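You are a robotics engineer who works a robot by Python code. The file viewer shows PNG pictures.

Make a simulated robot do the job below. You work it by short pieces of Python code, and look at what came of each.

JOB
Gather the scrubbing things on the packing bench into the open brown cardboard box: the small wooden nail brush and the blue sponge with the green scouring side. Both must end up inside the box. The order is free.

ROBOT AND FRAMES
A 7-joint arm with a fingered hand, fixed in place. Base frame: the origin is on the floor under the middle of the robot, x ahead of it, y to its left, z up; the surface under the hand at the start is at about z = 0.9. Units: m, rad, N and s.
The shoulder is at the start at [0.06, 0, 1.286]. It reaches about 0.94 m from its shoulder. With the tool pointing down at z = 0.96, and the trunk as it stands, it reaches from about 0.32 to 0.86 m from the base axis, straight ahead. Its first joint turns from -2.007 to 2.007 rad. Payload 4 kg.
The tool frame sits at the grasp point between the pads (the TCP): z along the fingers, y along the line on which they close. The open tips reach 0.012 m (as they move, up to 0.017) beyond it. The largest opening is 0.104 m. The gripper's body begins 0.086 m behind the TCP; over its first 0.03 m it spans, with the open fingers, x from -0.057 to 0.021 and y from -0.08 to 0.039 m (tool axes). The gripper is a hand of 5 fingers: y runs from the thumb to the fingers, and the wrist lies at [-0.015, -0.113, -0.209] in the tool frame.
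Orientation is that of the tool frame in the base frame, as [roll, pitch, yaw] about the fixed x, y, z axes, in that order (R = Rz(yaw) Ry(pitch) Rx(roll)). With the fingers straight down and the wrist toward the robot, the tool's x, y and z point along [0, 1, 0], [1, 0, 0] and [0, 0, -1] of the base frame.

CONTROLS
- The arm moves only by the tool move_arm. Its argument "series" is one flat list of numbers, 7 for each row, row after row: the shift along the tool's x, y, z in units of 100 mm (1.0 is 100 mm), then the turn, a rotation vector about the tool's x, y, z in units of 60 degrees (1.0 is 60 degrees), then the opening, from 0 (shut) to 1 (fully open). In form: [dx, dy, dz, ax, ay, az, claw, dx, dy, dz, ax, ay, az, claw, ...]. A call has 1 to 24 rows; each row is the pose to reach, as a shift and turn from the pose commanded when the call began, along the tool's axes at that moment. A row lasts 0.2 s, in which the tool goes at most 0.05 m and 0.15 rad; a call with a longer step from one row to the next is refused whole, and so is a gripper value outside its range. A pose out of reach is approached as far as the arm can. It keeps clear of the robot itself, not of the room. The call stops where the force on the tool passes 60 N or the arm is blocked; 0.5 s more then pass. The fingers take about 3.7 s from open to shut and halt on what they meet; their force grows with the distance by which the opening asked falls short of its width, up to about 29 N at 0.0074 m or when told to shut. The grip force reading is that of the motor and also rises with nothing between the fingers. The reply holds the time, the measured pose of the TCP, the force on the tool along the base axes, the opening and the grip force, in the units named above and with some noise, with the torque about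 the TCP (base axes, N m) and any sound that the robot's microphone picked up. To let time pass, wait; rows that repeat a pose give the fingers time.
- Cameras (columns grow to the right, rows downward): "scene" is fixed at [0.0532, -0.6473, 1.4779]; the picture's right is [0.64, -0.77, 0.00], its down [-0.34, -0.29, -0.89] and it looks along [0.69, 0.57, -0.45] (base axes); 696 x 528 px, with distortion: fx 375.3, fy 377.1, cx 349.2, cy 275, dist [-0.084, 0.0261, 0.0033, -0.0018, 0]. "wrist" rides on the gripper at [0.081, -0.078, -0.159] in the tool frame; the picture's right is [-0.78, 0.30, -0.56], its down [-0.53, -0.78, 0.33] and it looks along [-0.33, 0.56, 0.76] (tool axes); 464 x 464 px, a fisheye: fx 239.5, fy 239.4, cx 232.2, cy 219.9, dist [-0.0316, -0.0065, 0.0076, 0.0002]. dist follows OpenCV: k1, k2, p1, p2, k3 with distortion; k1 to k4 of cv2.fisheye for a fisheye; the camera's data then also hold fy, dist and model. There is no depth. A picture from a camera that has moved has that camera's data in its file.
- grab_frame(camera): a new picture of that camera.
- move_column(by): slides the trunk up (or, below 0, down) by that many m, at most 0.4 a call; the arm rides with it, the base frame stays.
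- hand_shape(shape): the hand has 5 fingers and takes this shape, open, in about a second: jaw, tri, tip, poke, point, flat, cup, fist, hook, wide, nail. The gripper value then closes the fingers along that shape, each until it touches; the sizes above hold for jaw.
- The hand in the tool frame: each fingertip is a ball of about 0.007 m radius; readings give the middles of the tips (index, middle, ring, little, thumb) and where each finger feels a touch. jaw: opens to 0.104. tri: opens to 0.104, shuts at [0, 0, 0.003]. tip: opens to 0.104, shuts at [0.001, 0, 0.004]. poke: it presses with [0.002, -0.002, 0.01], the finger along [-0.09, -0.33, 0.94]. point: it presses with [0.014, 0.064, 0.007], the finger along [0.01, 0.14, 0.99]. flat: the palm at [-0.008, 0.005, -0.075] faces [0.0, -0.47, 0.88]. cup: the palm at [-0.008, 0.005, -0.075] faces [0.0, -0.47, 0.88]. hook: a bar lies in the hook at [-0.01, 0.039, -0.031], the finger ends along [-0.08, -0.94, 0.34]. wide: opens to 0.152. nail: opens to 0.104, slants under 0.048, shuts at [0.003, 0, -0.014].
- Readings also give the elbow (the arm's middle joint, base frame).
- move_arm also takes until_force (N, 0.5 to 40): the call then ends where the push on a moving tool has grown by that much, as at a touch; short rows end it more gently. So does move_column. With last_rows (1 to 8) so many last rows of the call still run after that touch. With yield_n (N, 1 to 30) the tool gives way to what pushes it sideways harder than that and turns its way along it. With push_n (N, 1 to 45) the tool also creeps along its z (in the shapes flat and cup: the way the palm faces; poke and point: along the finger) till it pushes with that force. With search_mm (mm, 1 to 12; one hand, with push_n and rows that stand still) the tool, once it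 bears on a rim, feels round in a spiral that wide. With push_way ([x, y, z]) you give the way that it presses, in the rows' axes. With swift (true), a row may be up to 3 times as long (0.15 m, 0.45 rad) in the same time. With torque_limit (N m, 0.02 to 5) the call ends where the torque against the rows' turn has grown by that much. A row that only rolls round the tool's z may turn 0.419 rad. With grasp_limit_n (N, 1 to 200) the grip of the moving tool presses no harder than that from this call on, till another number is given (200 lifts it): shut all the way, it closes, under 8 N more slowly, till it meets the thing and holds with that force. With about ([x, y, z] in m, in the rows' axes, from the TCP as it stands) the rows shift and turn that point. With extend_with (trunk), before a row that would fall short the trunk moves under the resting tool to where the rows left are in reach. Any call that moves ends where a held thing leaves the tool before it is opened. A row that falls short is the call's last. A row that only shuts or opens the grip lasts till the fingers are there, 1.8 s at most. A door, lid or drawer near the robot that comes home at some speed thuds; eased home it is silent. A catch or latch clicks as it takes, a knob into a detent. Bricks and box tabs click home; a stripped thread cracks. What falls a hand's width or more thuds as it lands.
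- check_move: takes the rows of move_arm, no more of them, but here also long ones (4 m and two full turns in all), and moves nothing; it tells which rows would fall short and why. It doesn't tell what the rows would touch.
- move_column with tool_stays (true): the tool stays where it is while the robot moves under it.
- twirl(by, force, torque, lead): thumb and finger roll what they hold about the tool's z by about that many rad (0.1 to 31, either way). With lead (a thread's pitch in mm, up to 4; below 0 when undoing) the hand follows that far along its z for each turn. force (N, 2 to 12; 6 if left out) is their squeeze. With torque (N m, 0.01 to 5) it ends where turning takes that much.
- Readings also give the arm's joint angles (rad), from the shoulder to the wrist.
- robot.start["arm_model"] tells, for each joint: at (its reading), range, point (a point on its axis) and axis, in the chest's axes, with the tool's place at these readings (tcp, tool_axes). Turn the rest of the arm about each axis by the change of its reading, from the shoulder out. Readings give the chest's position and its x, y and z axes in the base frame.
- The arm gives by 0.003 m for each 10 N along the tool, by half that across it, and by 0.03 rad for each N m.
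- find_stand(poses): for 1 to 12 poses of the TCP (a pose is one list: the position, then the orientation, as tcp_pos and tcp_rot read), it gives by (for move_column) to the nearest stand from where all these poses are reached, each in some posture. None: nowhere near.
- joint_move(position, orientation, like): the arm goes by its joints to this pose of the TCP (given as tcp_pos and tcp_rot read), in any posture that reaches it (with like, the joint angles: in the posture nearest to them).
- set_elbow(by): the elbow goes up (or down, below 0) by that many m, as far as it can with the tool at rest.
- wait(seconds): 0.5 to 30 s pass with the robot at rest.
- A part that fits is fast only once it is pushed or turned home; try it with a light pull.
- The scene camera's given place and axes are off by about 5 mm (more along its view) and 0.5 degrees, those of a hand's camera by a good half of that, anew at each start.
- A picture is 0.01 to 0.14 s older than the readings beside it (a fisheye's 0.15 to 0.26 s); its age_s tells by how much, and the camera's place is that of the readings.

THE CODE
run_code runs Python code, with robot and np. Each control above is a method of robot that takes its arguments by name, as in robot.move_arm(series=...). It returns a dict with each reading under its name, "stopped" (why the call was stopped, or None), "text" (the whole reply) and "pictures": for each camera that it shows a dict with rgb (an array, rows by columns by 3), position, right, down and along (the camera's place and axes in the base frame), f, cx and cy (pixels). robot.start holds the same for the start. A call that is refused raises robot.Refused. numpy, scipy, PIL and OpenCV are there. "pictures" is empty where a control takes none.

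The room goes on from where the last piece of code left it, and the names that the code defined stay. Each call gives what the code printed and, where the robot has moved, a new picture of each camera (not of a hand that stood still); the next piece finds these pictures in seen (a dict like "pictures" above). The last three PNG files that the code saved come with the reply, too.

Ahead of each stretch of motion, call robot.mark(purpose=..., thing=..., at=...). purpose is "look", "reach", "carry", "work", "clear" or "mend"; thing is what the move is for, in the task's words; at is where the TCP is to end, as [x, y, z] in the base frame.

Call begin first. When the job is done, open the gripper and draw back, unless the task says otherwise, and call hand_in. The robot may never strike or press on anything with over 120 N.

Request:
begin()

```text
The code runs in /workdir/runs/start0.
time_s: 0.0
tcp_pos: [0.4225, -0.2288, 1.2453]
tcp_rot: [-3.14, 0.0, 1.57]
contact_force: [-0.5, 0.4, 0.1]
torque: [-0.03, 0.04, 0.01]
grip_width: 0.1039
finger_force: 0.0
shape: jaw
fingertips: [[0.0057, 0.0585, 0.0029], [-0.0115, 0.0591, 0.0034], [-0.028, 0.059, 0.0012], [-0.0429, 0.056, -0.0195], [0.0, -0.0588, 0.0023]]
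joint angles: [0.808, 0.131, 0.035, 1.97, 0.724, 0.681, -1.267]
elbow: [0.0918, -0.0326, 1.6332]
trunk travel left (down, up): [-0.866, 0.124]
chest position: [0.0007, 0.0002, 1.2855]
chest axes: [[1.0, 0.0, -0.0007], [0.0, 1.0, 0.0], [0.0007, 0.0, 1.0]]
at 0 s; pictures: scene, wrist
```

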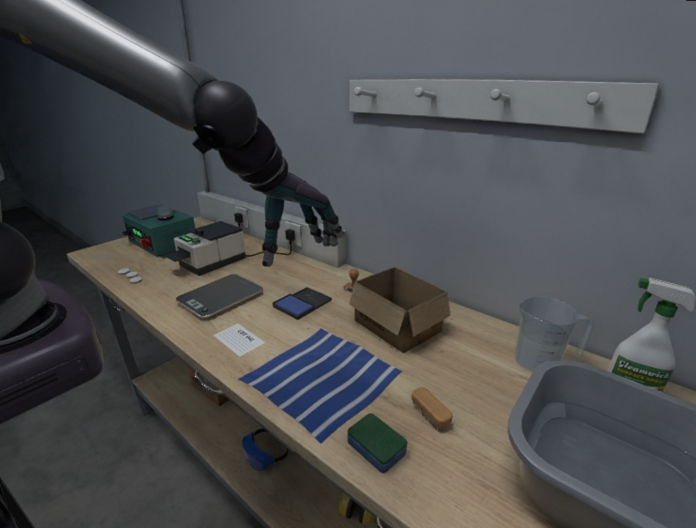

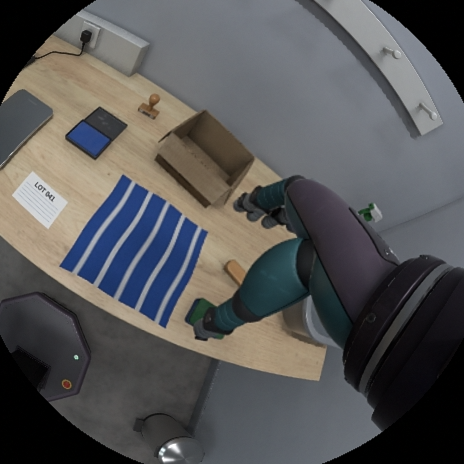

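```python
from PIL import Image
import cv2
s=robot.start
print(s.keys())
for k,p in s['pictures'].items():
    print(k,{a:b for a,b in p.items() if a!='rgb'})
print(s['arm_model'])
P0=s['pictures']
def crop(p,box,sc,name):
    im=Image.fromarray(p['rgb']).crop(box); im=im.resize((im.width*sc,im.height*sc),Image.BICUBIC); im.save(name)
crop(P0['scene'],(330,370,470,490),7,'a.png')
crop(P0['scene'],(330,250,470,370),7,'b.png')
crop(P0['wrist'],(130,90,290,350),4,'c.png')
```

```text
dict_keys(['stopped', 'text', 'time_s', 'tcp_pos', 'tcp_rot', 'contact_force', 'torque', 'grip_width', 'finger_force', 'shape', 'fingertips', 'joint angles', 'elbow', 'trunk travel left (down, up)', 'chest position', 'chest axes', 'pictures', 'arm_model'])
scene {'position': array([ 0.0532, -0.6473,  1.4779]), 'right': array([ 0.64  , -0.7684,  0.    ]), 'down': array([-0.3434, -0.286 , -0.8946]), 'along': array([ 0.6874,  0.5725, -0.4469]), 'f': 375.3, 'cx': 349.2, 'cy': 275.0, 'fy': 377.1, 'dist': array([-0.084 ,  0.0261,  0.0033, -0.0018,  0.    ]), 'model': 'radial', 'age_s': 0.025}
wrist {'position': array([ 0.3444, -0.1476,  1.4056]), 'right': array([ 0.2966, -0.775 ,  0.558 ]), 'down': array([-0.7762, -0.5361, -0.3321]), 'along': array([ 0.5565, -0.3346, -0.7605]), 'f': 239.5, 'cx': 232.2, 'cy': 219.9, 'fy': 239.4, 'dist': array([-0.0316, -0.0065,  0.0076,  0.0002]), 'model': 'fisheye', 'age_s': 0.207}
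{'at': [0.80879, 0.1316, 0.03526, 1.97135, 0.72344, 0.68068, -1.26676], 'range': [[-1.95477, 1.95477], [-0.31416, 2.70526], [-2.56563, 2.56563], [0.03491, 2.6529], [-2.86234, 2.86234], [-2.00713, 2.00713], [-3.00197, 3.00197]], 'point': [[0.0592, 0.0, -0.0998], [0.0591, 0.0, 0.0002], [0.0685, -0.0099, 0.1043], [0.0905, -0.0332, 0.3472], [0.1598, -0.1005, 0.2904], [0.307, -0.2434, 0.1698], [0.3491, -0.2434, 0.1139]], 'axis': [[0.0007, 0.0, -1.0], [0.7234, 0.6904, 0.0005], [0.0898, -0.0949, 0.9914], [0.6988, 0.7153, 0.0051], [0.6184, -0.6006, -0.5068], [0.7617, 0.2995, 0.5745], [0.6022, -0.0002, -0.7983]], 'slides': [False, False, False, False, False, False, False], 'tcp': [0.4205, -0.2284, -0.0394], 'tool_axes': [[0.0001, 1.0, -0.0002], [1.0, -0.0001, 0.0005], [0.0005, -0.0002, -1.0]]}
at 0 s; pictures: a.png, b.png, c.png
```

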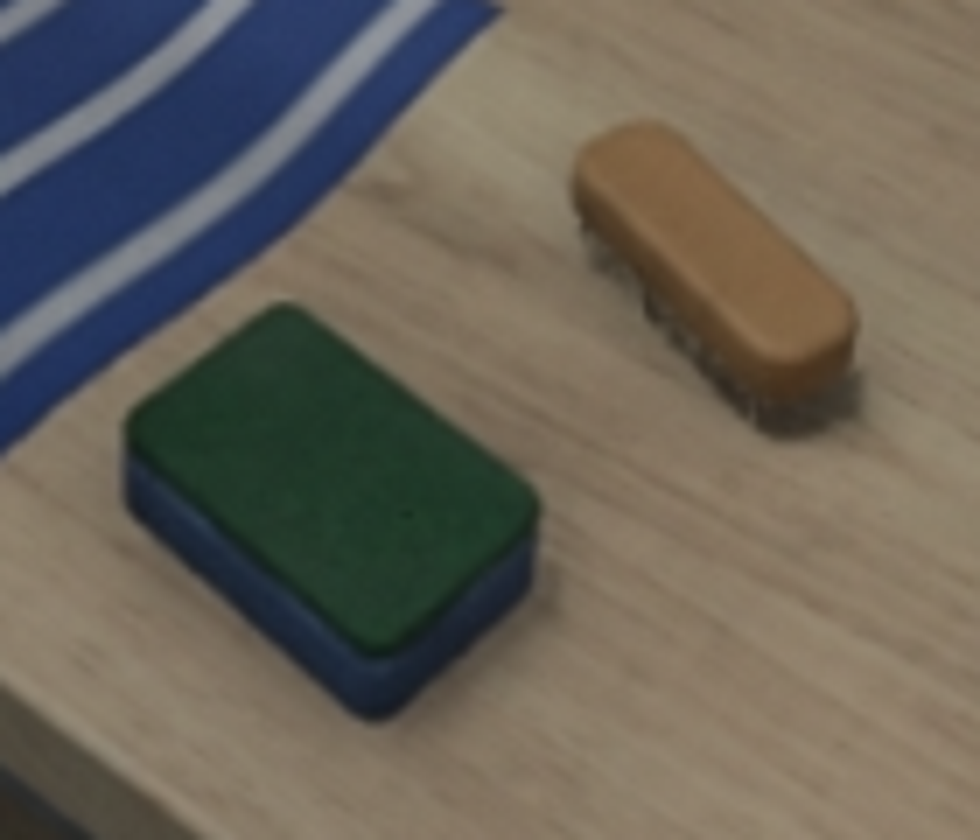

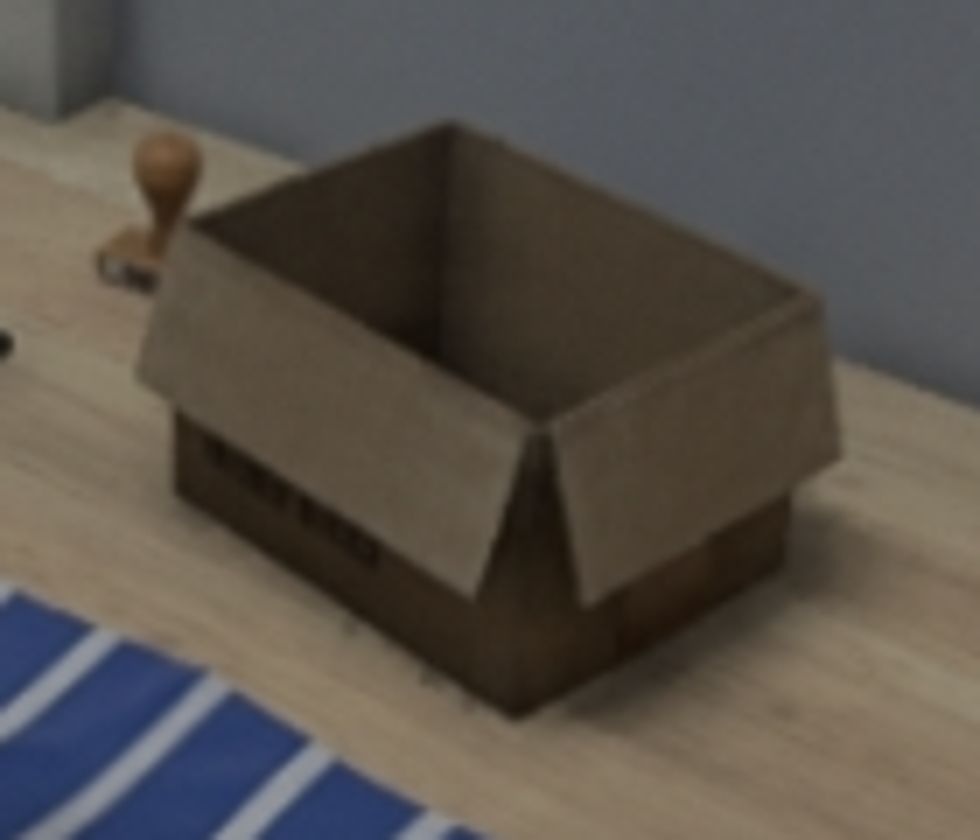

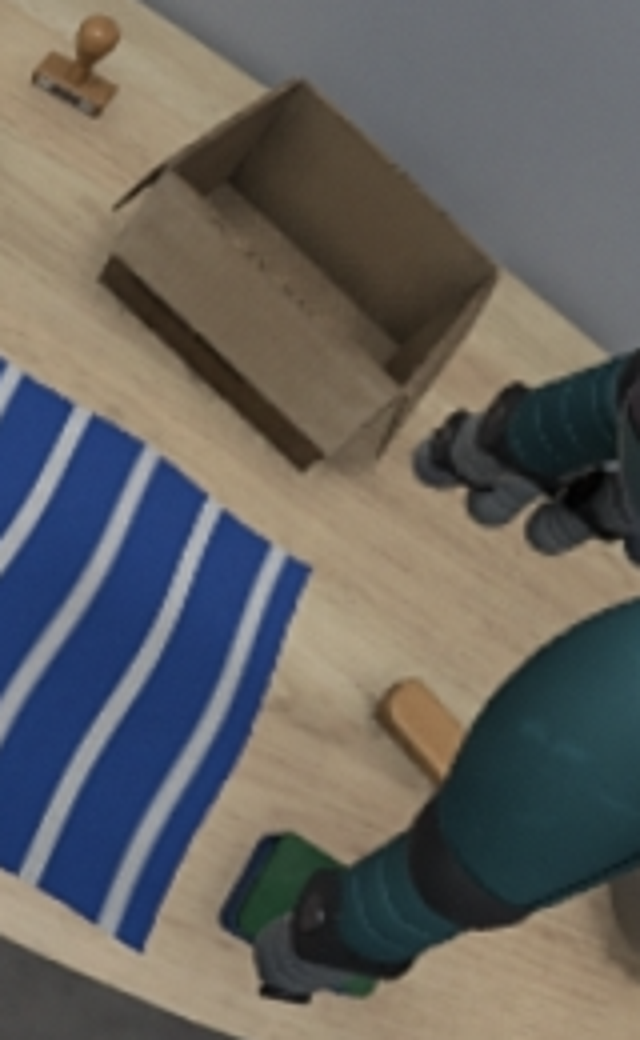

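```python
from scipy.spatial.transform import Rotation as Rot
def KD(p): return np.array([[p['f'],0,p['cx']],[0,p['fy'],p['cy']],[0,0,1.]]),np.array(p['dist'],float)
def RC(p): return np.array([p['right'],p['down'],p['along']]).T
def ray(p,uv):
    K,D=KD(p); a=np.array(uv,float).reshape(1,1,2)
    if p['model']=='fisheye': n=cv2.fisheye.undistortPoints(a,K,D.reshape(4,1))
    else: n=cv2.undistortPoints(a,K,D)
    d=RC(p)@np.array([n[0,0,0],n[0,0,1],1]); return np.array(p['position']),d/np.linalg.norm(d)
def onz(p,uv,z):
    o,d=ray(p,uv); return o+d*(z-o[2])/d[2]
def proj(p,X):
    K,D=KD(p); X=np.atleast_2d(X); c=np.linalg.solve(RC(p),(X-p['position']).T).T.reshape(-1,1,3).copy()
    if p['model']=='fisheye': u,_=cv2.fisheye.projectPoints(c,np.zeros(3),np.zeros(3),K,D.reshape(4,1))
    else: u,_=cv2.projectPoints(c,np.zeros(3),np.zeros(3),K,D)
    return u.reshape(-1,2)
def tri(*obs):
    A=np.zeros((3,3));b=np.zeros(3);rs=[ray(p,uv) for p,uv in obs]
    for o,d in rs:
        M=np.eye(3)-np.outer(d,d);A+=M;b+=M@o
    X=np.linalg.solve(A,b)
    return X,[float(np.linalg.norm(np.cross(X-o,d))) for o,d in rs]
np.set_printoptions(precision=4,suppress=True)
S,W=P0['scene'],P0['wrist']
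a=lambda u,v:(330+u/7-.5,370+v/7-.5)
b=lambda u,v:(330+u/7-.5,250+v/7-.5)
c=lambda u,v:(130+u/4-.5,90+v/4-.5)
for n,u,w in [('box FL top',b(452,120),c(301,80)),('box FR top',b(815,293),c(497,271)),('box NR top',b(540,428),c(401,391)),('box NL top',b(188,223),c(168,170)),
 ('box NR bot',b(516,720),c(305,470)),('box NL bot',b(176,494),c(99,280)),('cloth FR',a(503,10),c(312,569)),('cloth NR',(320.5,443),c(143,951)),('cloth NL',(239,378.5),(59,266)),('cloth FL',(322,328.5),(123,175)),
 ('stamp',b(167,162),c(97,35)),('sponge FL top',a(285,300),c(288,832)),('brush far',a(650,122),c(412,680))]:
    print(n,*tri((S,u),(W,w)), onz(S,u,.9),onz(W,w,.9))
for z in (.9,.925,.93,.935):
    print(z,'sponge',[onz(S,a(*q),z)[:2] for q in [(285,293),(552,503),(375,668),(115,425)]])
    print(z,'brush',[onz(S,a(*q),z)[:2] for q in [(660,108),(868,310),(775,378),(563,160)]])
print(onz(S,a(375,727),.9),onz(S,a(120,500),.9))
```

```text
box FL top [ 0.8731 -0.1291  1.0225] [0.0016169903033844328, 0.0016169903033844797] [1.0977 0.0115 0.9   ] [ 1.0386 -0.1228  0.9   ]
box FR top [ 0.836  -0.3101  1.0231] [0.0012084878136917737, 0.0012084878136915474] [ 1.0509 -0.2182  0.9   ] [ 0.9917 -0.3615  0.9   ]
box NR top [ 0.6955 -0.2822  1.0236] [0.0008842451302349492, 0.0008842451302349056] [ 0.872  -0.1826  0.9   ] [ 0.8075 -0.3251  0.9   ]
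box NL top [ 0.7316 -0.1041  1.0231] [0.002847517073776069, 0.0028475170737761253] [0.9211 0.0445 0.9   ] [ 0.851  -0.0892  0.9   ]
box NR bot [ 0.6945 -0.2835  0.9074] [9.319085855362577e-05, 9.319085855375193e-05] [ 0.7028 -0.2787  0.9   ] [ 0.6999 -0.2855  0.9   ]
box NL bot [ 0.7294 -0.1023  0.9051] [0.0013771307794783574, 0.0013771307794784606] [ 0.7373 -0.0972  0.9   ] [ 0.7317 -0.1014  0.9   ]
cloth FR [ 0.636  -0.3157  0.9064] [0.00023737105687487428, 0.00023737105687494546] [ 0.6428 -0.3121  0.9   ] [ 0.6394 -0.3178  0.9   ]
cloth NR [ 0.3777 -0.3104  0.908 ] [0.00059987651439499, 0.0005998765143949832] [ 0.3817 -0.3055  0.9   ] [ 0.3788 -0.3134  0.9   ]
cloth NL [ 0.3797 -0.058   0.9116] [0.0022944902118457408, 0.0022944902118457503] [ 0.3883 -0.0473  0.9   ] [ 0.3785 -0.0547  0.9   ]
cloth FL [ 0.6376 -0.0642  0.9085] [0.0026402791270803646, 0.0026402791270803325] [ 0.6496 -0.0555  0.9   ] [ 0.6398 -0.0619  0.9   ]
stamp [0.8592 0.0092 0.9649] [0.002202538399121339, 0.002202538399121336] [0.9655 0.0936 0.9   ] [0.9313 0.0324 0.9   ]
sponge FL top [ 0.4698 -0.3516  0.9372] [0.0002639003410792912, 0.00026390034107930436] [ 0.4987 -0.3313  0.9   ] [ 0.4795 -0.3676  0.9   ]
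brush far [ 0.5911 -0.3928  0.9363] [0.0007138505226891328, 0.0007138505226892272] [ 0.6281 -0.3758  0.9   ] [ 0.6093 -0.4113  0.9   ]
0.9 sponge [array([ 0.5008, -0.3297]), array([ 0.4875, -0.4281]), array([ 0.4177, -0.4205]), array([ 0.4339, -0.3225])]
0.9 brush [array([ 0.6355, -0.3751]), array([ 0.6011, -0.4634]), array([ 0.5622, -0.4542]), array([ 0.5969, -0.3635])]
0.925 sponge [array([ 0.4815, -0.3435]), array([ 0.4687, -0.4376]), array([ 0.402 , -0.4303]), array([ 0.4174, -0.3365])]
0.925 brush [array([ 0.6103, -0.3869]), array([ 0.5774, -0.4713]), array([ 0.5402, -0.4625]), array([ 0.5734, -0.3757])]
0.93 sponge [array([ 0.4776, -0.3462]), array([ 0.465 , -0.4395]), array([ 0.3988, -0.4323]), array([ 0.4141, -0.3393])]
0.93 brush [array([ 0.6052, -0.3893]), array([ 0.5727, -0.4729]), array([ 0.5358, -0.4642]), array([ 0.5687, -0.3782])]
0.935 sponge [array([ 0.4737, -0.3489]), array([ 0.4612, -0.4414]), array([ 0.3957, -0.4342]), array([ 0.4108, -0.3421])]
0.935 brush [array([ 0.6002, -0.3916]), array([ 0.5679, -0.4745]), array([ 0.5314, -0.4659]), array([ 0.564 , -0.3806])]
[ 0.4045 -0.4299  0.9   ] [ 0.416  -0.3394  0.9   ]
at 0 s; pictures: none, as the robot has not moved
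```

```python
print(s['tcp_pos'],s['tcp_rot'])
def Rdown(yaw_deg,tilt_deg=0):
    return Rot.from_euler('z',yaw_deg,degrees=True).as_matrix()@np.array([[0,1,0],[1,0,0],[0,0,-1.]])@Rot.from_euler('x',tilt_deg,degrees=True).as_matrix()
cur=dict(p=np.array(s['tcp_pos']),R=Rot.from_euler('xyz',s['tcp_rot']).as_matrix(),g=1.0)
def row(p,R,g):
    return list(cur['R'].T@(np.array(p)-cur['p'])/0.1)+list(Rot.from_matrix(cur['R'].T@R).as_rotvec()/np.radians(60))+[float(g)]
def flat(ps): return [float(x) for q in ps for x in row(*q)]
ps=[([.434,-.39,1.0],Rdown(-8.5),.9),([.434,-.39,.922],Rdown(-8.5),.9),([.5,-.35,1.08],Rdown(-8.5),.9),([.78,-.2,1.08],Rdown(-11.5),.9),([.78,-.2,.925],Rdown(-11.5),.9),([.78,-.2,1.08],Rdown(-11.5),.9),([.565,-.425,1.05],Rdown(-21),.9),([.565,-.425,.925],Rdown(-21),.9)]
print(robot.check_move(series=flat(ps))['text'])
for z in (1.0,1.03): print('basin rim',[onz(S,q,z) for q in [(508,425),(540,366),(520,452)]])
print('back edge',onz(S,(490,317),.905),onz(S,(350,266),.905),'jug',onz(S,(537,362),.905))
crop(S,(180,70,360,280),5,'a.png')
```

```text
[0.4225, -0.2288, 1.2453] [-3.14, 0.0, 1.57]
every row is in reach
fingertips at the last pose, as now bent (base frame): [[0.621, -0.44, 0.923], [0.616, -0.456, 0.922], [0.61, -0.472, 0.926], [0.602, -0.485, 0.945], [0.509, -0.404, 0.924]]
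basin rim [array([ 0.5399, -0.5754,  1.    ]), array([ 0.7242, -0.5752,  1.    ]), array([ 0.5005, -0.6078,  1.    ])]
basin rim [array([ 0.5094, -0.5799,  1.03  ]), array([ 0.682 , -0.5797,  1.03  ]), array([ 0.4724, -0.6102,  1.03  ])]
back edge [ 0.9871 -0.3877  0.905 ] [0.9915 0.1304 0.905 ] jug [ 0.8681 -0.5509  0.905 ]
at 0 s; pictures: scene, wrist, a.png
```

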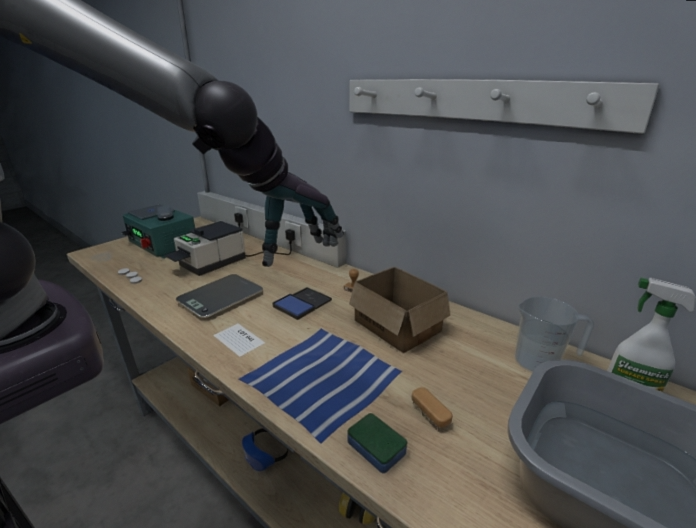

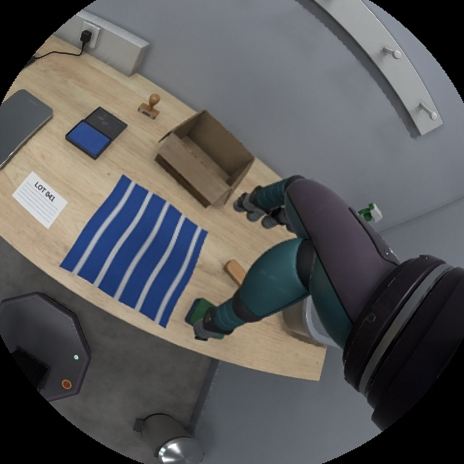

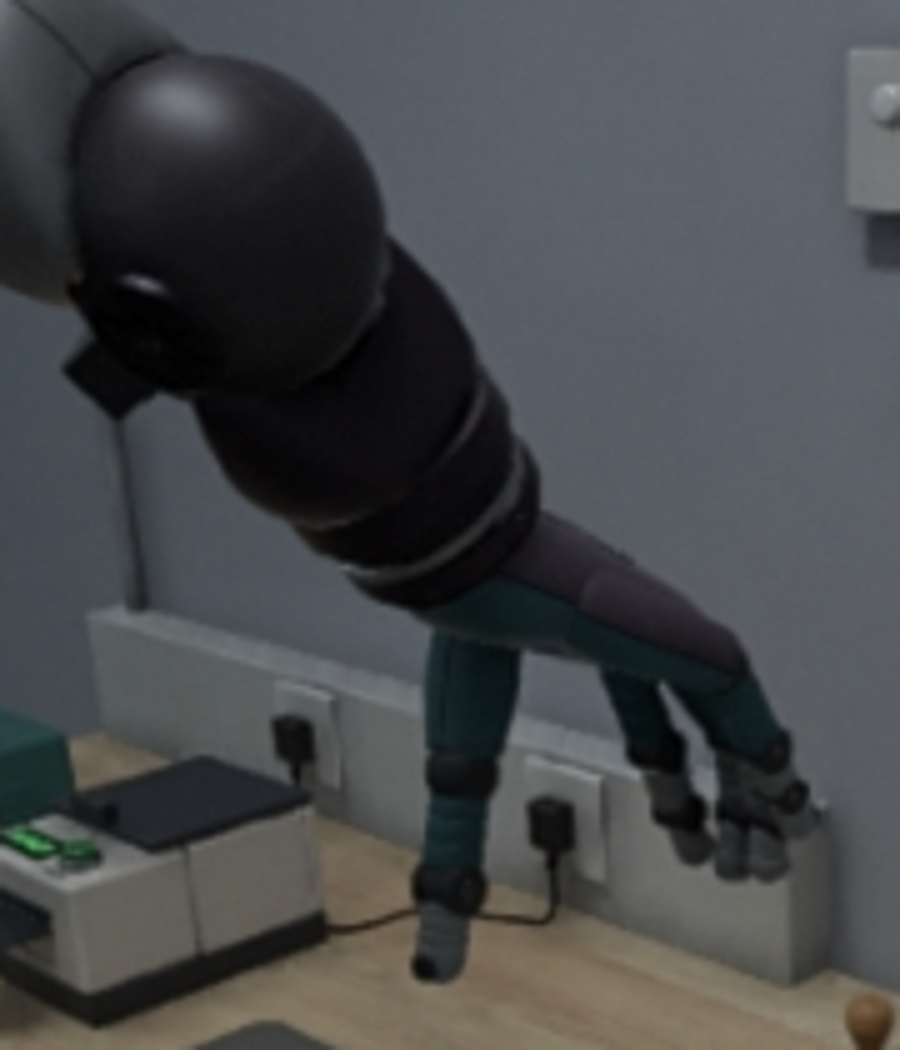

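```python
from scipy.spatial.transform import Slerp
from scipy.interpolate import CubicSpline
def tips(r):
    R=Rot.from_euler('xyz',r['tcp_rot']).as_matrix(); return np.array(r['tcp_pos'])+np.array(r['fingertips'])@R.T
print((proj(S,tips(s))+.5-[180,70])*5)
def brief(r):
    print(r['text'])
def bez(ctrl,n=400):
    ctrl=np.array(ctrl,float); t=np.linspace(0,1,n)[:,None]; from math import comb; k=len(ctrl)-1
    return sum(comb(k,i)*(1-t)**(k-i)*t**i*ctrl[i] for i in range(k+1))
def plan(pts,R1,g1,step=0.04,turn=(0,1),grip=(0,1)):
    L=np.r_[0,np.cumsum(np.linalg.norm(np.diff(pts,axis=0),axis=1))]
    sl=Slerp([0,1],Rot.from_matrix([cur['R'],R1]))
    for n in range(2,60):
        w=np.minimum(1,np.minimum(np.arange(1,n+1),np.arange(n,0,-1))/3.0); u=np.cumsum(w)/w.sum()
        f=lambda ab:np.clip((u-ab[0])/(ab[1]-ab[0]),0,1)
        ang=np.linalg.norm(Rot.from_matrix(cur['R'].T@R1).as_rotvec())
        if np.diff(np.r_[0,u]).max()*L[-1]<=step and np.diff(np.r_[0,f(turn)]).max()*ang<=0.13: break
    return [(np.array([np.interp(x*L[-1],L,pts[:,i]) for i in range(3)]),sl(t).as_matrix(),cur['g']+(g1-cur['g'])*gg) for x,t,gg in zip(u,f(turn),f(grip))]
def run(ps,**kw):
    r=robot.move_arm(series=flat(ps),**kw)
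    if r['stopped']: cur.update(p=np.array(r['tcp_pos']),R=Rot.from_euler('xyz',r['tcp_rot']).as_matrix(),g=ps[-1][2])
    else: cur.update(p=np.array(ps[-1][0],float),R=ps[-1][1],g=ps[-1][2])
    brief(r); return r
T=np.array([.435,-.388,.99])
robot.mark(purpose='reach',thing='blue sponge with the green scouring side',at=[.435,-.388,.922])
ps=plan(bez([cur['p'],T+[0,0,.15],T]),Rdown(-8.5),0.88)
print(len(ps))
r=run(ps)
```

```text
[[696.3164 859.1497]
 [734.31   871.9889]
 [770.3427 877.7608]
 [797.4633 831.578 ]
 [436.4538 972.9974]]
10
time_s: 3.3
tcp_pos: [0.4332, -0.3897, 0.9927]
tcp_rot: [-3.141, 0.001, 1.422]
contact_force: [0.5, -1.0, -0.2]
torque: [-0.02, -0.01, 0.0]
grip_width: 0.0924
finger_force: 0.1
shape: jaw
fingertips: [[0.0062, 0.0516, 0.0042], [-0.0111, 0.053, 0.0038], [-0.0278, 0.0542, 0.0005], [-0.0428, 0.0533, -0.0167], [-0.0001, -0.0541, 0.0024]]
joint angles: [1.152, 0.937, 0.229, 1.66, 1.171, 0.335, -1.99]
elbow: [0.1758, -0.2595, 1.4922]
joints allow a turn about the tool's z of: [6.283, -2.443]
trunk travel left (down, up): [-0.866, 0.124]
chest position: [0.0014, -0.0013, 1.2863]
chest axes: [[1.0, 0.0, -0.001], [0.0, 1.0, 0.0009], [0.001, -0.0009, 1.0]]
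at 3 s; pictures: scene, wrist
```

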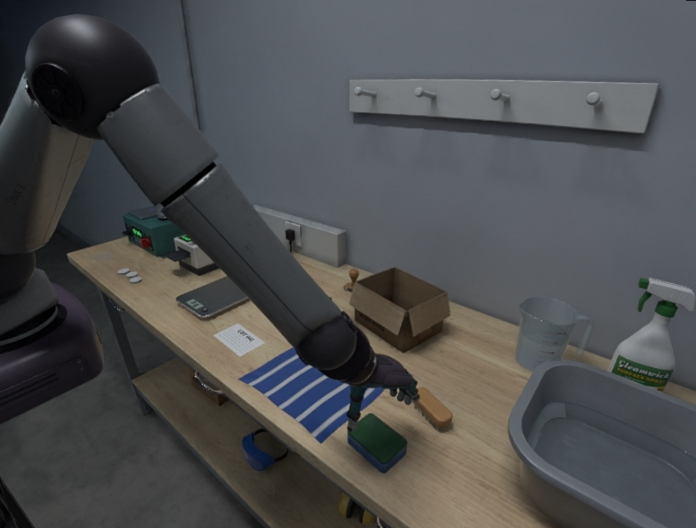

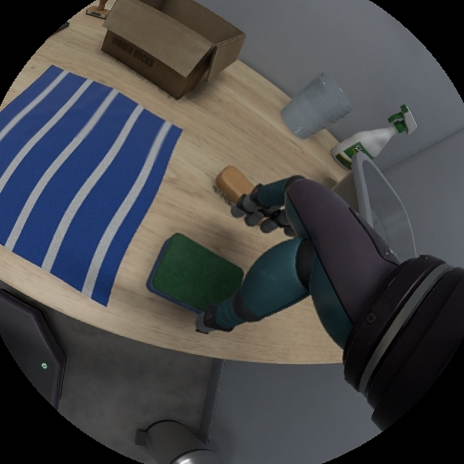

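```python
g1=robot.grab_frame(camera='wrist'); W1=g1['pictures']['wrist']; print(g1['text']); print(W1['position'])
S1=robot.grab_frame(camera='scene')['pictures']['scene']
crop(W1,(130,150,290,350),5,'a.png')
crop(W1,(70,0,270,150),5,'b.png')
crop(S1,(330,370,470,490),7,'c.png')
```

```text
taken
[ 0.3685 -0.2987  1.1506]
at 3 s; pictures: a.png, b.png, c.png
```

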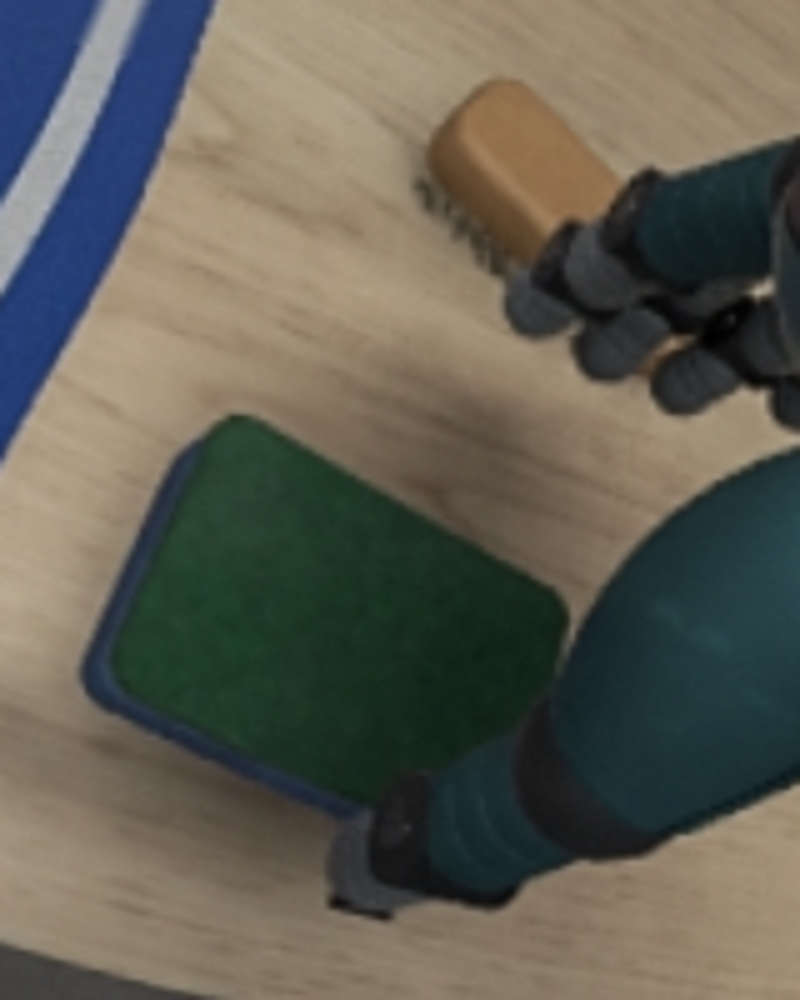

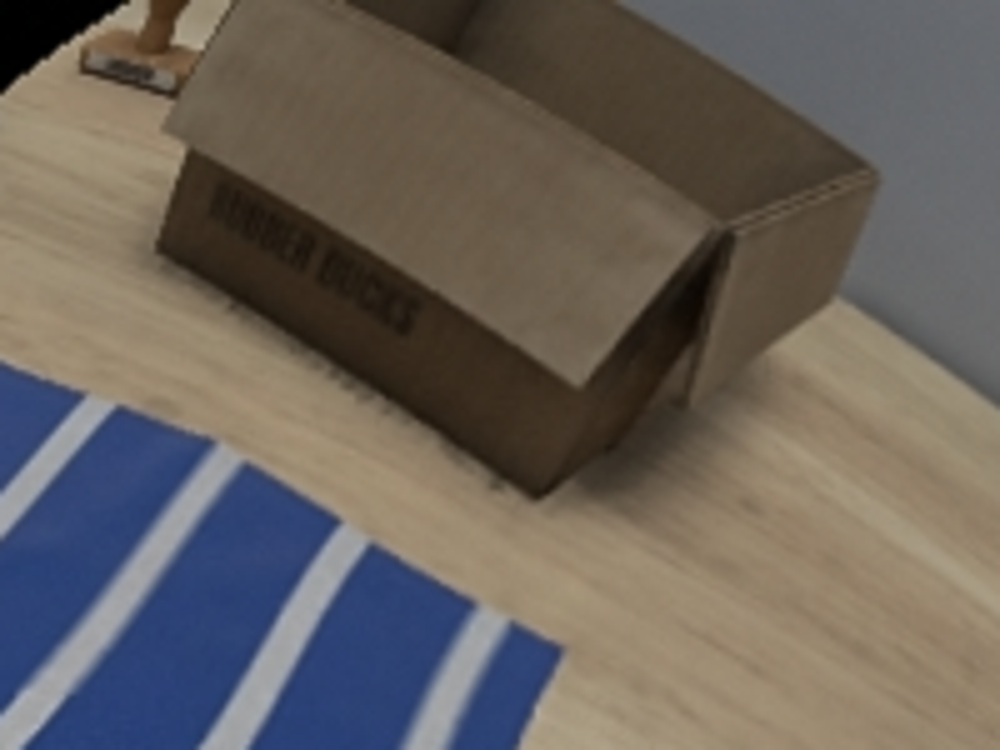

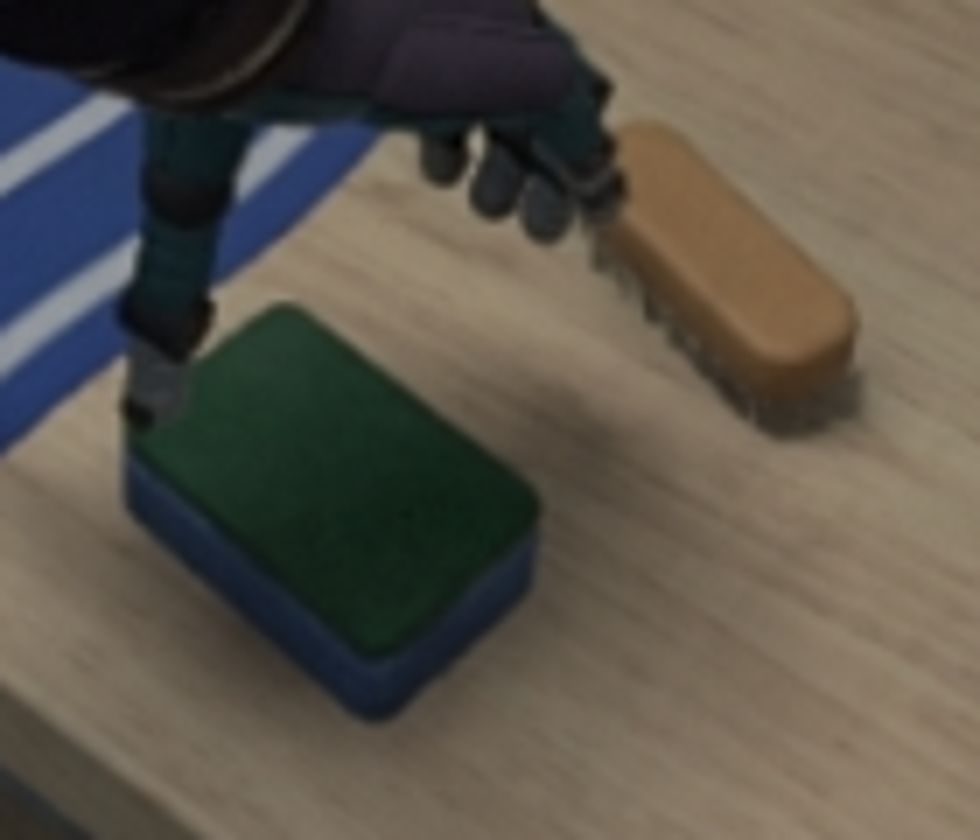

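```python
from scipy.optimize import least_squares
d=lambda u,v:(130+u/5-.5,150+v/5-.5)
e=lambda u,v:(70+u/5-.5,0+v/5-.5)
h0=lambda u,v:(180+u/5-.5,70+v/5-.5)
print((proj(W1,tips(r))+.5-[130,150])*5)
print((proj(S1,tips(r))+.5-[330,370])*7)
obs={
'bFLt':[(S,b(452,120)),(W,c(301,80))],
'bFRt':[(S,b(815,293)),(W,c(497,271)),(W1,e(874,172))],
'bNRt':[(S,b(540,428)),(W,c(401,391)),(W1,e(724,228))],
'bNLt':[(S,b(188,223)),(W,c(168,170))],
'bNRb':[(S,b(516,720)),(W,c(305,470)),(W1,e(538,499))],
'bNLb':[(S,b(176,494)),(W,c(99,280)),(W1,e(156,249))],
'flapR':[(S,b(474,603)),(W,c(326,457)),(W1,e(581,388))],
'cFR':[(S,a(503,10)),(W,c(312,569)),(W1,e(566,649))],
'cNR':[(S,(320.5,443)),(W,c(143,951)),(W1,(106.5,305.5))],
'sFL':[(S,a(285,290)),(W1,d(228,402))],
'sFR':[(S,a(555,503)),(W1,d(580,603))],
'sNL':[(S,a(113,425)),(W1,d(104,682))],
}
known=[(S,h0(692,846),tips(s)[0]),(S,h0(733,863),tips(s)[1]),(S,h0(768,863),tips(s)[2]),(S,h0(440,960),tips(s)[4]),
(S,a(443,165),tips(r)[0]),(S,a(492,197),tips(r)[1]),(S,a(545,220),tips(r)[2]),(S,a(157,398),tips(r)[4]),
(W1,d(535,307),tips(r)[0]),(W1,d(605,350),tips(r)[1]),(W1,d(681,385),tips(r)[2])]
def corr(p,x):
    k=x[:6] if p['model']!='fisheye' else x[6:12]
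    R=RC(p)@Rot.from_rotvec(k[3:]).as_matrix(); q=dict(p); q['position']=p['position']+RC(p)@k[:3]; q['right'],q['down'],q['along']=R.T; return q
def BA(usek=True):
    names=list(obs)
    x0=np.r_[np.zeros(12),np.concatenate([tri(*obs[n])[0] for n in names])]
    sig=np.array([.004,.004,.008,.007,.007,.007,.0025,.0025,.004,.005,.005,.005])
    def f(x):
        o=[x[:12]/sig]
        for i,n in enumerate(names):
            for p,uv in obs[n]: o.append((proj(corr(p,x),x[12+3*i:15+3*i])[0]-uv)/.6)
        if usek:
            for p,uv,X in known: o.append((proj(corr(p,x),X)[0]-uv)/1.2)
        return np.concatenate(o)
    z=least_squares(f,x0,x_scale=.01)
    print(z.x[:12],np.sqrt(np.mean(z.fun**2)))
    X={n:z.x[12+3*i:15+3*i] for i,n in enumerate(names)}
    for n in X: print(n,X[n])
    return z.x[:12],X
cx,X=BA()
Sc=corr(S,cx)
zt=np.mean([X[k][2] for k in('sFL','sFR','sNL')])
print(onz(Sc,a(375,668),zt),(X['sFR']+X['sNL'])/2)
print('brush',[onz(Sc,a(*q),zt)[:2] for q in [(660,108),(868,310),(775,378),(563,160)]])
```

```text
[[543.7275 314.5846]
 [617.0206 358.2274]
 [692.9246 393.8669]
 [807.8717 410.9591]
 [376.9576 883.054 ]]
[[450.7698 194.6417]
 [505.7568 228.1471]
 [560.9794 253.0762]
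 [612.1841 236.992 ]
 [158.5384 429.7523]]
[ 0.0003  0.001  -0.0087 -0.0057  0.0015 -0.0006  0.0011 -0.0009 -0.0031
 -0.0104  0.0023  0.0001] 0.46426154454990864
bFLt [ 0.8739 -0.1334  1.0173]
bFRt [ 0.8363 -0.3162  1.0181]
bNRt [ 0.6949 -0.288   1.0193]
bNLt [ 0.7328 -0.1068  1.0169]
bNRb [ 0.6937 -0.289   0.9004]
bNLb [ 0.7292 -0.105   0.8984]
flapR [ 0.6701 -0.2821  0.9615]
cFR [ 0.634  -0.3219  0.9012]
cNR [ 0.3721 -0.3161  0.9036]
sFL [ 0.4671 -0.3558  0.9337]
sFR [ 0.4554 -0.4497  0.9339]
sNL [ 0.4036 -0.3485  0.933 ]
[ 0.3892 -0.4416  0.9335] [ 0.4295 -0.3991  0.9335]
brush [array([ 0.5937, -0.3995]), array([ 0.5617, -0.4824]), array([ 0.5252, -0.4737]), array([ 0.5575, -0.3884])]
at 3 s; pictures: none, as the robot has not moved
```

```python
G=np.array([.430,-.394,.921])
robot.mark(purpose='reach',thing='blue sponge with the green scouring side',at=list(G))
ps=plan(bez([cur['p'],G+[0,0,.04],G]),Rdown(-8),0.88,step=.025)
print(len(ps))
r=run(ps)
if not r['stopped'] and abs(r['contact_force'][2])<4:
    r=run([(G,Rdown(-8),0.0)],grasp_limit_n=9)
```

```text
4
time_s: 4.6
tcp_pos: [0.4295, -0.3957, 0.923]
tcp_rot: [-3.139, -0.001, 1.434]
contact_force: [0.3, -0.2, -0.6]
torque: [0.02, 0.0, -0.02]
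grip_width: 0.0924
finger_force: 0.0
shape: jaw
fingertips: [[0.0062, 0.0516, 0.0042], [-0.0111, 0.053, 0.0038], [-0.0278, 0.0542, 0.0005], [-0.0428, 0.0533, -0.0167], [-0.0001, -0.0541, 0.0024]]
joint angles: [1.25, 1.134, 0.342, 1.585, 1.222, 0.243, -2.189]
elbow: [0.1598, -0.3014, 1.4351]
joints allow a turn about the tool's z of: [0.0, -2.443]
trunk travel left (down, up): [-0.866, 0.124]
chest position: [0.0013, -0.0017, 1.2863]
chest axes: [[1.0, 0.0, -0.0009], [0.0, 1.0, 0.0012], [0.0009, -0.0012, 1.0]]
time_s: 9.2
tcp_pos: [0.4285, -0.3934, 0.9245]
tcp_rot: [-3.139, -0.001, 1.432]
contact_force: [-0.1, 0.2, 2.6]
mean force: [0.43, -0.06, 0.57]
torque: [-0.02, 0.07, 0.0]
grip_width: 0.0117
finger_force: 8.8
shape: jaw
fingertips: [[0.005, 0.0003, 0.0029], [-0.0089, 0.0, 0.0054], [-0.0277, 0.0016, 0.001], [-0.0427, 0.0012, -0.0119], [0.0014, -0.0384, 0.0029]]
joint angles: [1.248, 1.133, 0.34, 1.585, 1.22, 0.244, -2.185]
elbow: [0.1608, -0.3028, 1.4359]
joints allow a turn about the tool's z of: [0.0, -2.443]
trunk travel left (down, up): [-0.866, 0.124]
chest position: [0.0011, -0.0014, 1.2863]
chest axes: [[1.0, 0.0, -0.0008], [0.0, 1.0, 0.001], [0.0008, -0.001, 1.0]]
at 9 s; pictures: scene, wrist
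```

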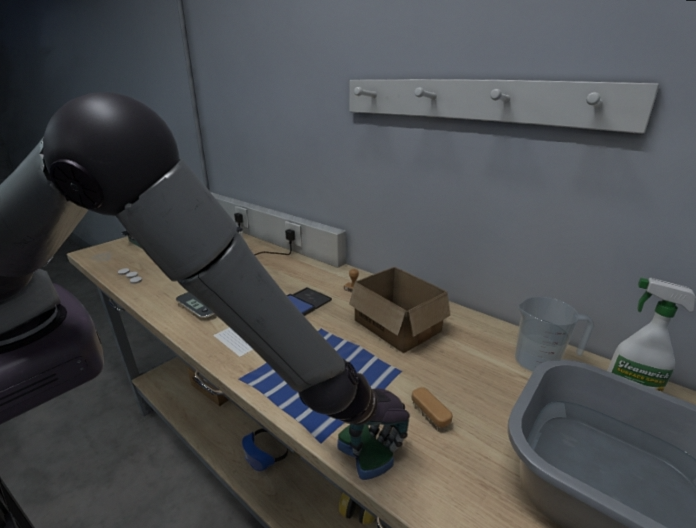

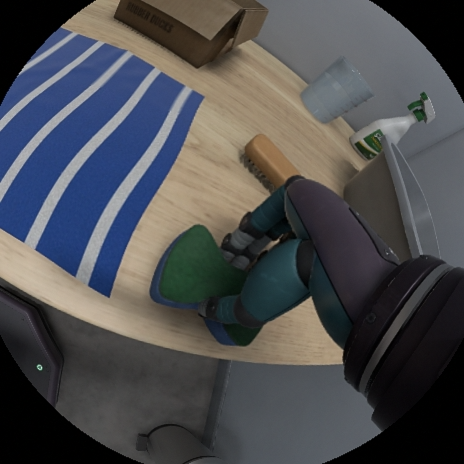

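```python
W2=robot.grab_frame(camera='wrist')['pictures']['wrist']
S2=robot.grab_frame(camera='scene')['pictures']['scene']
def crop(p,box,sc,name,gam=.75):
    im=Image.fromarray((255*(p['rgb']/255.)**gam).astype(np.uint8)).crop(box); im=im.resize((im.width*sc,im.height*sc),Image.BICUBIC); im.save(name)
crop(W2,(135,200,295,360),6,'a.png')
crop(S2,(320,380,440,490),8,'b.png')
print(r.keys())
```

```text
dict_keys(['stopped', 'text', 'time_s', 'tcp_pos', 'tcp_rot', 'contact_force', 'mean force', 'torque', 'grip_width', 'finger_force', 'shape', 'fingertips', 'joint angles', 'elbow', "joints allow a turn about the tool's z of", 'trunk travel left (down, up)', 'chest position', 'chest axes', 'pictures'])
at 9 s; pictures: a.png, b.png
```

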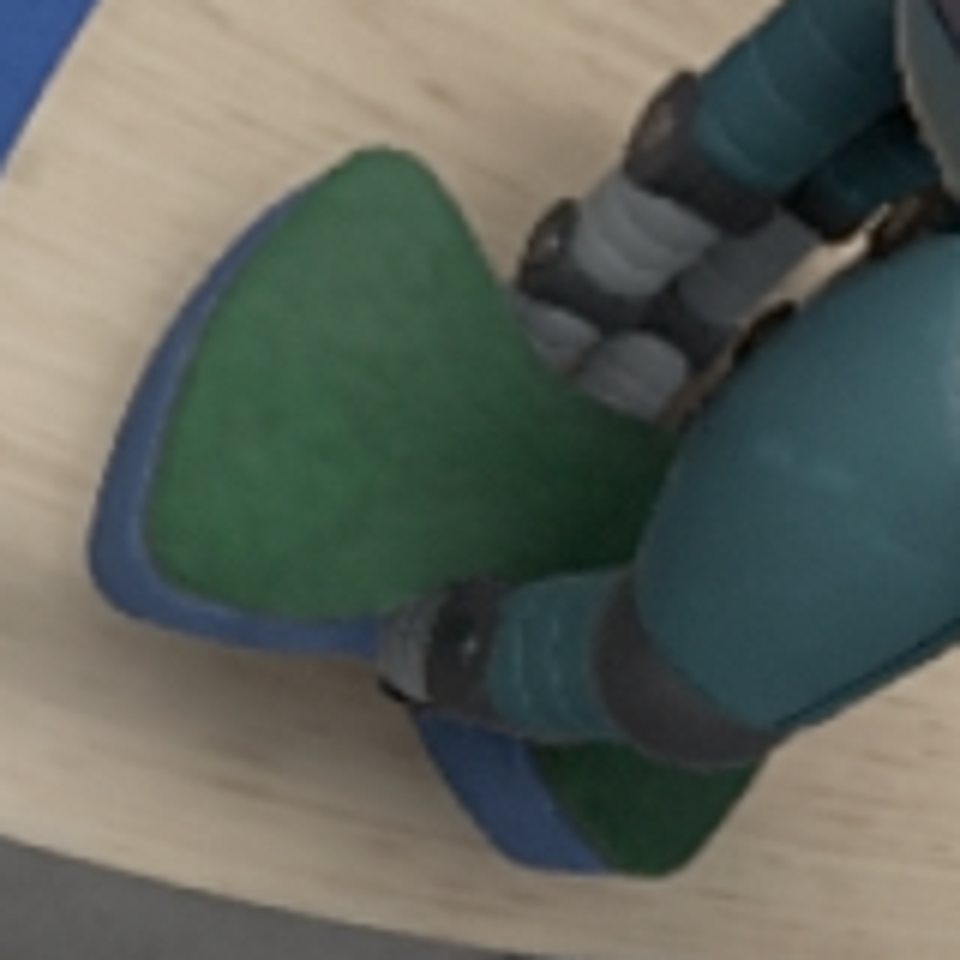

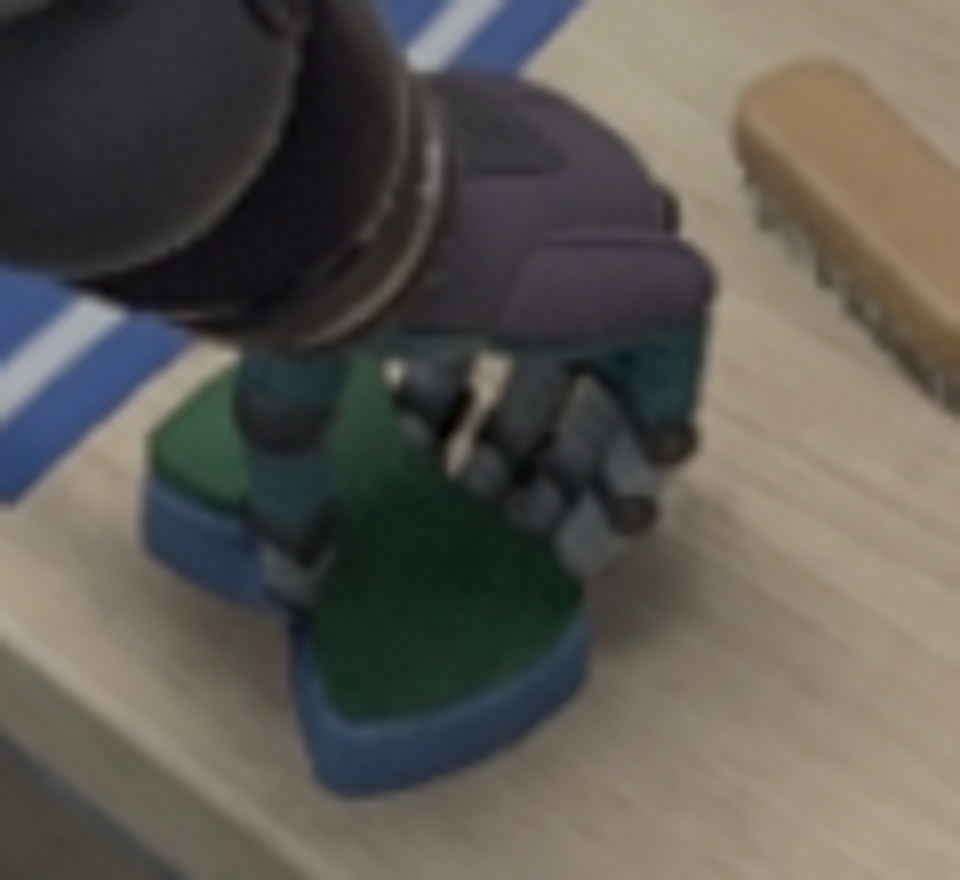

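```python
def tool(r,X): return Rot.from_euler('xyz',r['tcp_rot']).as_matrix().T@(np.array(X)-r['tcp_pos'])
W2c=corr(W2,cx)
for q in [(385,148),(200,330),(150,570),(350,617),(660,875),(755,770)]:
    print(q,tool(r,onz(W2c,(135+q[0]/6-.5,200+q[1]/6-.5),.935)))
for q in [(150,445),(335,715),(470,690),(585,595)]:
    print(q,tool(r,onz(Sc,(320+q[0]/8-.5,380+q[1]/8-.5),.935)))
print(tri((W2c,(135+150/6-.5,200+570/6-.5)),(Sc,(320+150/8-.5,380+450/8-.5))))
print(tri((W2c,(135+650/6-.5,200+877/6-.5)),(Sc,(320+340/8-.5,380+720/8-.5))))
BC=np.mean([X[k] for k in('bFLt','bFRt','bNRt','bNLt')],0);print(BC)
```

```text
(385, 148) [ 0.0376  0.0094 -0.0105]
(200, 330) [ 0.0486 -0.024  -0.0104]
(150, 570) [ 0.0424 -0.0515 -0.0103]
(350, 617) [ 0.0187 -0.0459 -0.0104]
(660, 875) [-0.0343 -0.0612 -0.0104]
(755, 770) [-0.0445 -0.0428 -0.0104]
(150, 445) [ 0.0404 -0.0481 -0.0103]
(335, 715) [-0.0351 -0.0641 -0.0104]
(470, 690) [-0.0496 -0.0399 -0.0104]
(585, 595) [-0.0504 -0.006  -0.0105]
(array([ 0.3851, -0.3458,  0.9327]), [0.0016966572056079964, 0.0016966572056079483])
(array([ 0.3623, -0.4195,  0.9318]), [0.00048585676446192156, 0.0004858567644619023])
[ 0.7845 -0.2111  1.0179]
at 9 s; pictures: none, as the robot has not moved
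```

```python
Rb=Rdown(-11.4)
T=BC+Rb[:,1]*.009+Rb[:,0]*.003; T[2]=1.062
pts=bez([cur['p'],cur['p']+[0,0,.2],T+[-.04,-.02,.09],T])
ps=plan(pts,Rb,0.0,step=.042,turn=(.15,.9))
print(np.array([p[0] for p in ps]))
robot.mark(purpose='carry',thing='blue sponge with the green scouring side',at=[float(T[0]),float(T[1]),.93])
r=run(ps)
W3=robot.grab_frame(camera='wrist')['pictures']['wrist']
S3=robot.grab_frame(camera='scene')['pictures']['scene']
crop(W3,(60,110,360,410),3,'a.png')
crop(S3,(320,220,470,360),7,'b.png')
```

```text
[[ 0.4305 -0.3938  0.9342]
 [ 0.4345 -0.3917  0.9603]
 [ 0.4482 -0.3848  0.9968]
 [ 0.4699 -0.3738  1.0282]
 [ 0.4971 -0.36    1.0537]
 [ 0.5277 -0.3445  1.0736]
 [ 0.5605 -0.3279  1.0887]
 [ 0.5946 -0.3107  1.0997]
 [ 0.6295 -0.293   1.1067]
 [ 0.6649 -0.2751  1.1098]
 [ 0.7003 -0.2572  1.1088]
 [ 0.7353 -0.2395  1.1026]
 [ 0.7685 -0.2227  1.0889]
 [ 0.7872 -0.2133  1.0729]
 [ 0.7939 -0.2099  1.062 ]]
time_s: 13.5
tcp_pos: [0.794, -0.2075, 1.0635]
tcp_rot: [3.141, 0.003, 1.374]
contact_force: [-0.3, 0.2, -0.1]
torque: [0.03, 0.0, 0.0]
grip_width: 0.0092
finger_force: 9.1
shape: jaw
fingertips: [[0.0049, 0.0006, 0.0036], [-0.0101, 0.0006, 0.0049], [-0.0277, 0.0016, 0.001], [-0.0427, 0.0012, -0.0119], [0.002, -0.0368, 0.0024]]
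joint angles: [0.157, 1.232, -0.424, 0.775, 0.726, 0.586, -0.471]
elbow: [0.3878, -0.051, 1.4009]
joints allow a turn about the tool's z of: [1.047, -0.698]
trunk travel left (down, up): [-0.866, 0.124]
chest position: [0.0027, 0.0, 1.2862]
chest axes: [[1.0, 0.0, -0.0024], [0.0, 1.0, 0.0], [0.0024, 0.0, 1.0]]
at 13 s; pictures: scene, wrist, a.png, b.png
```

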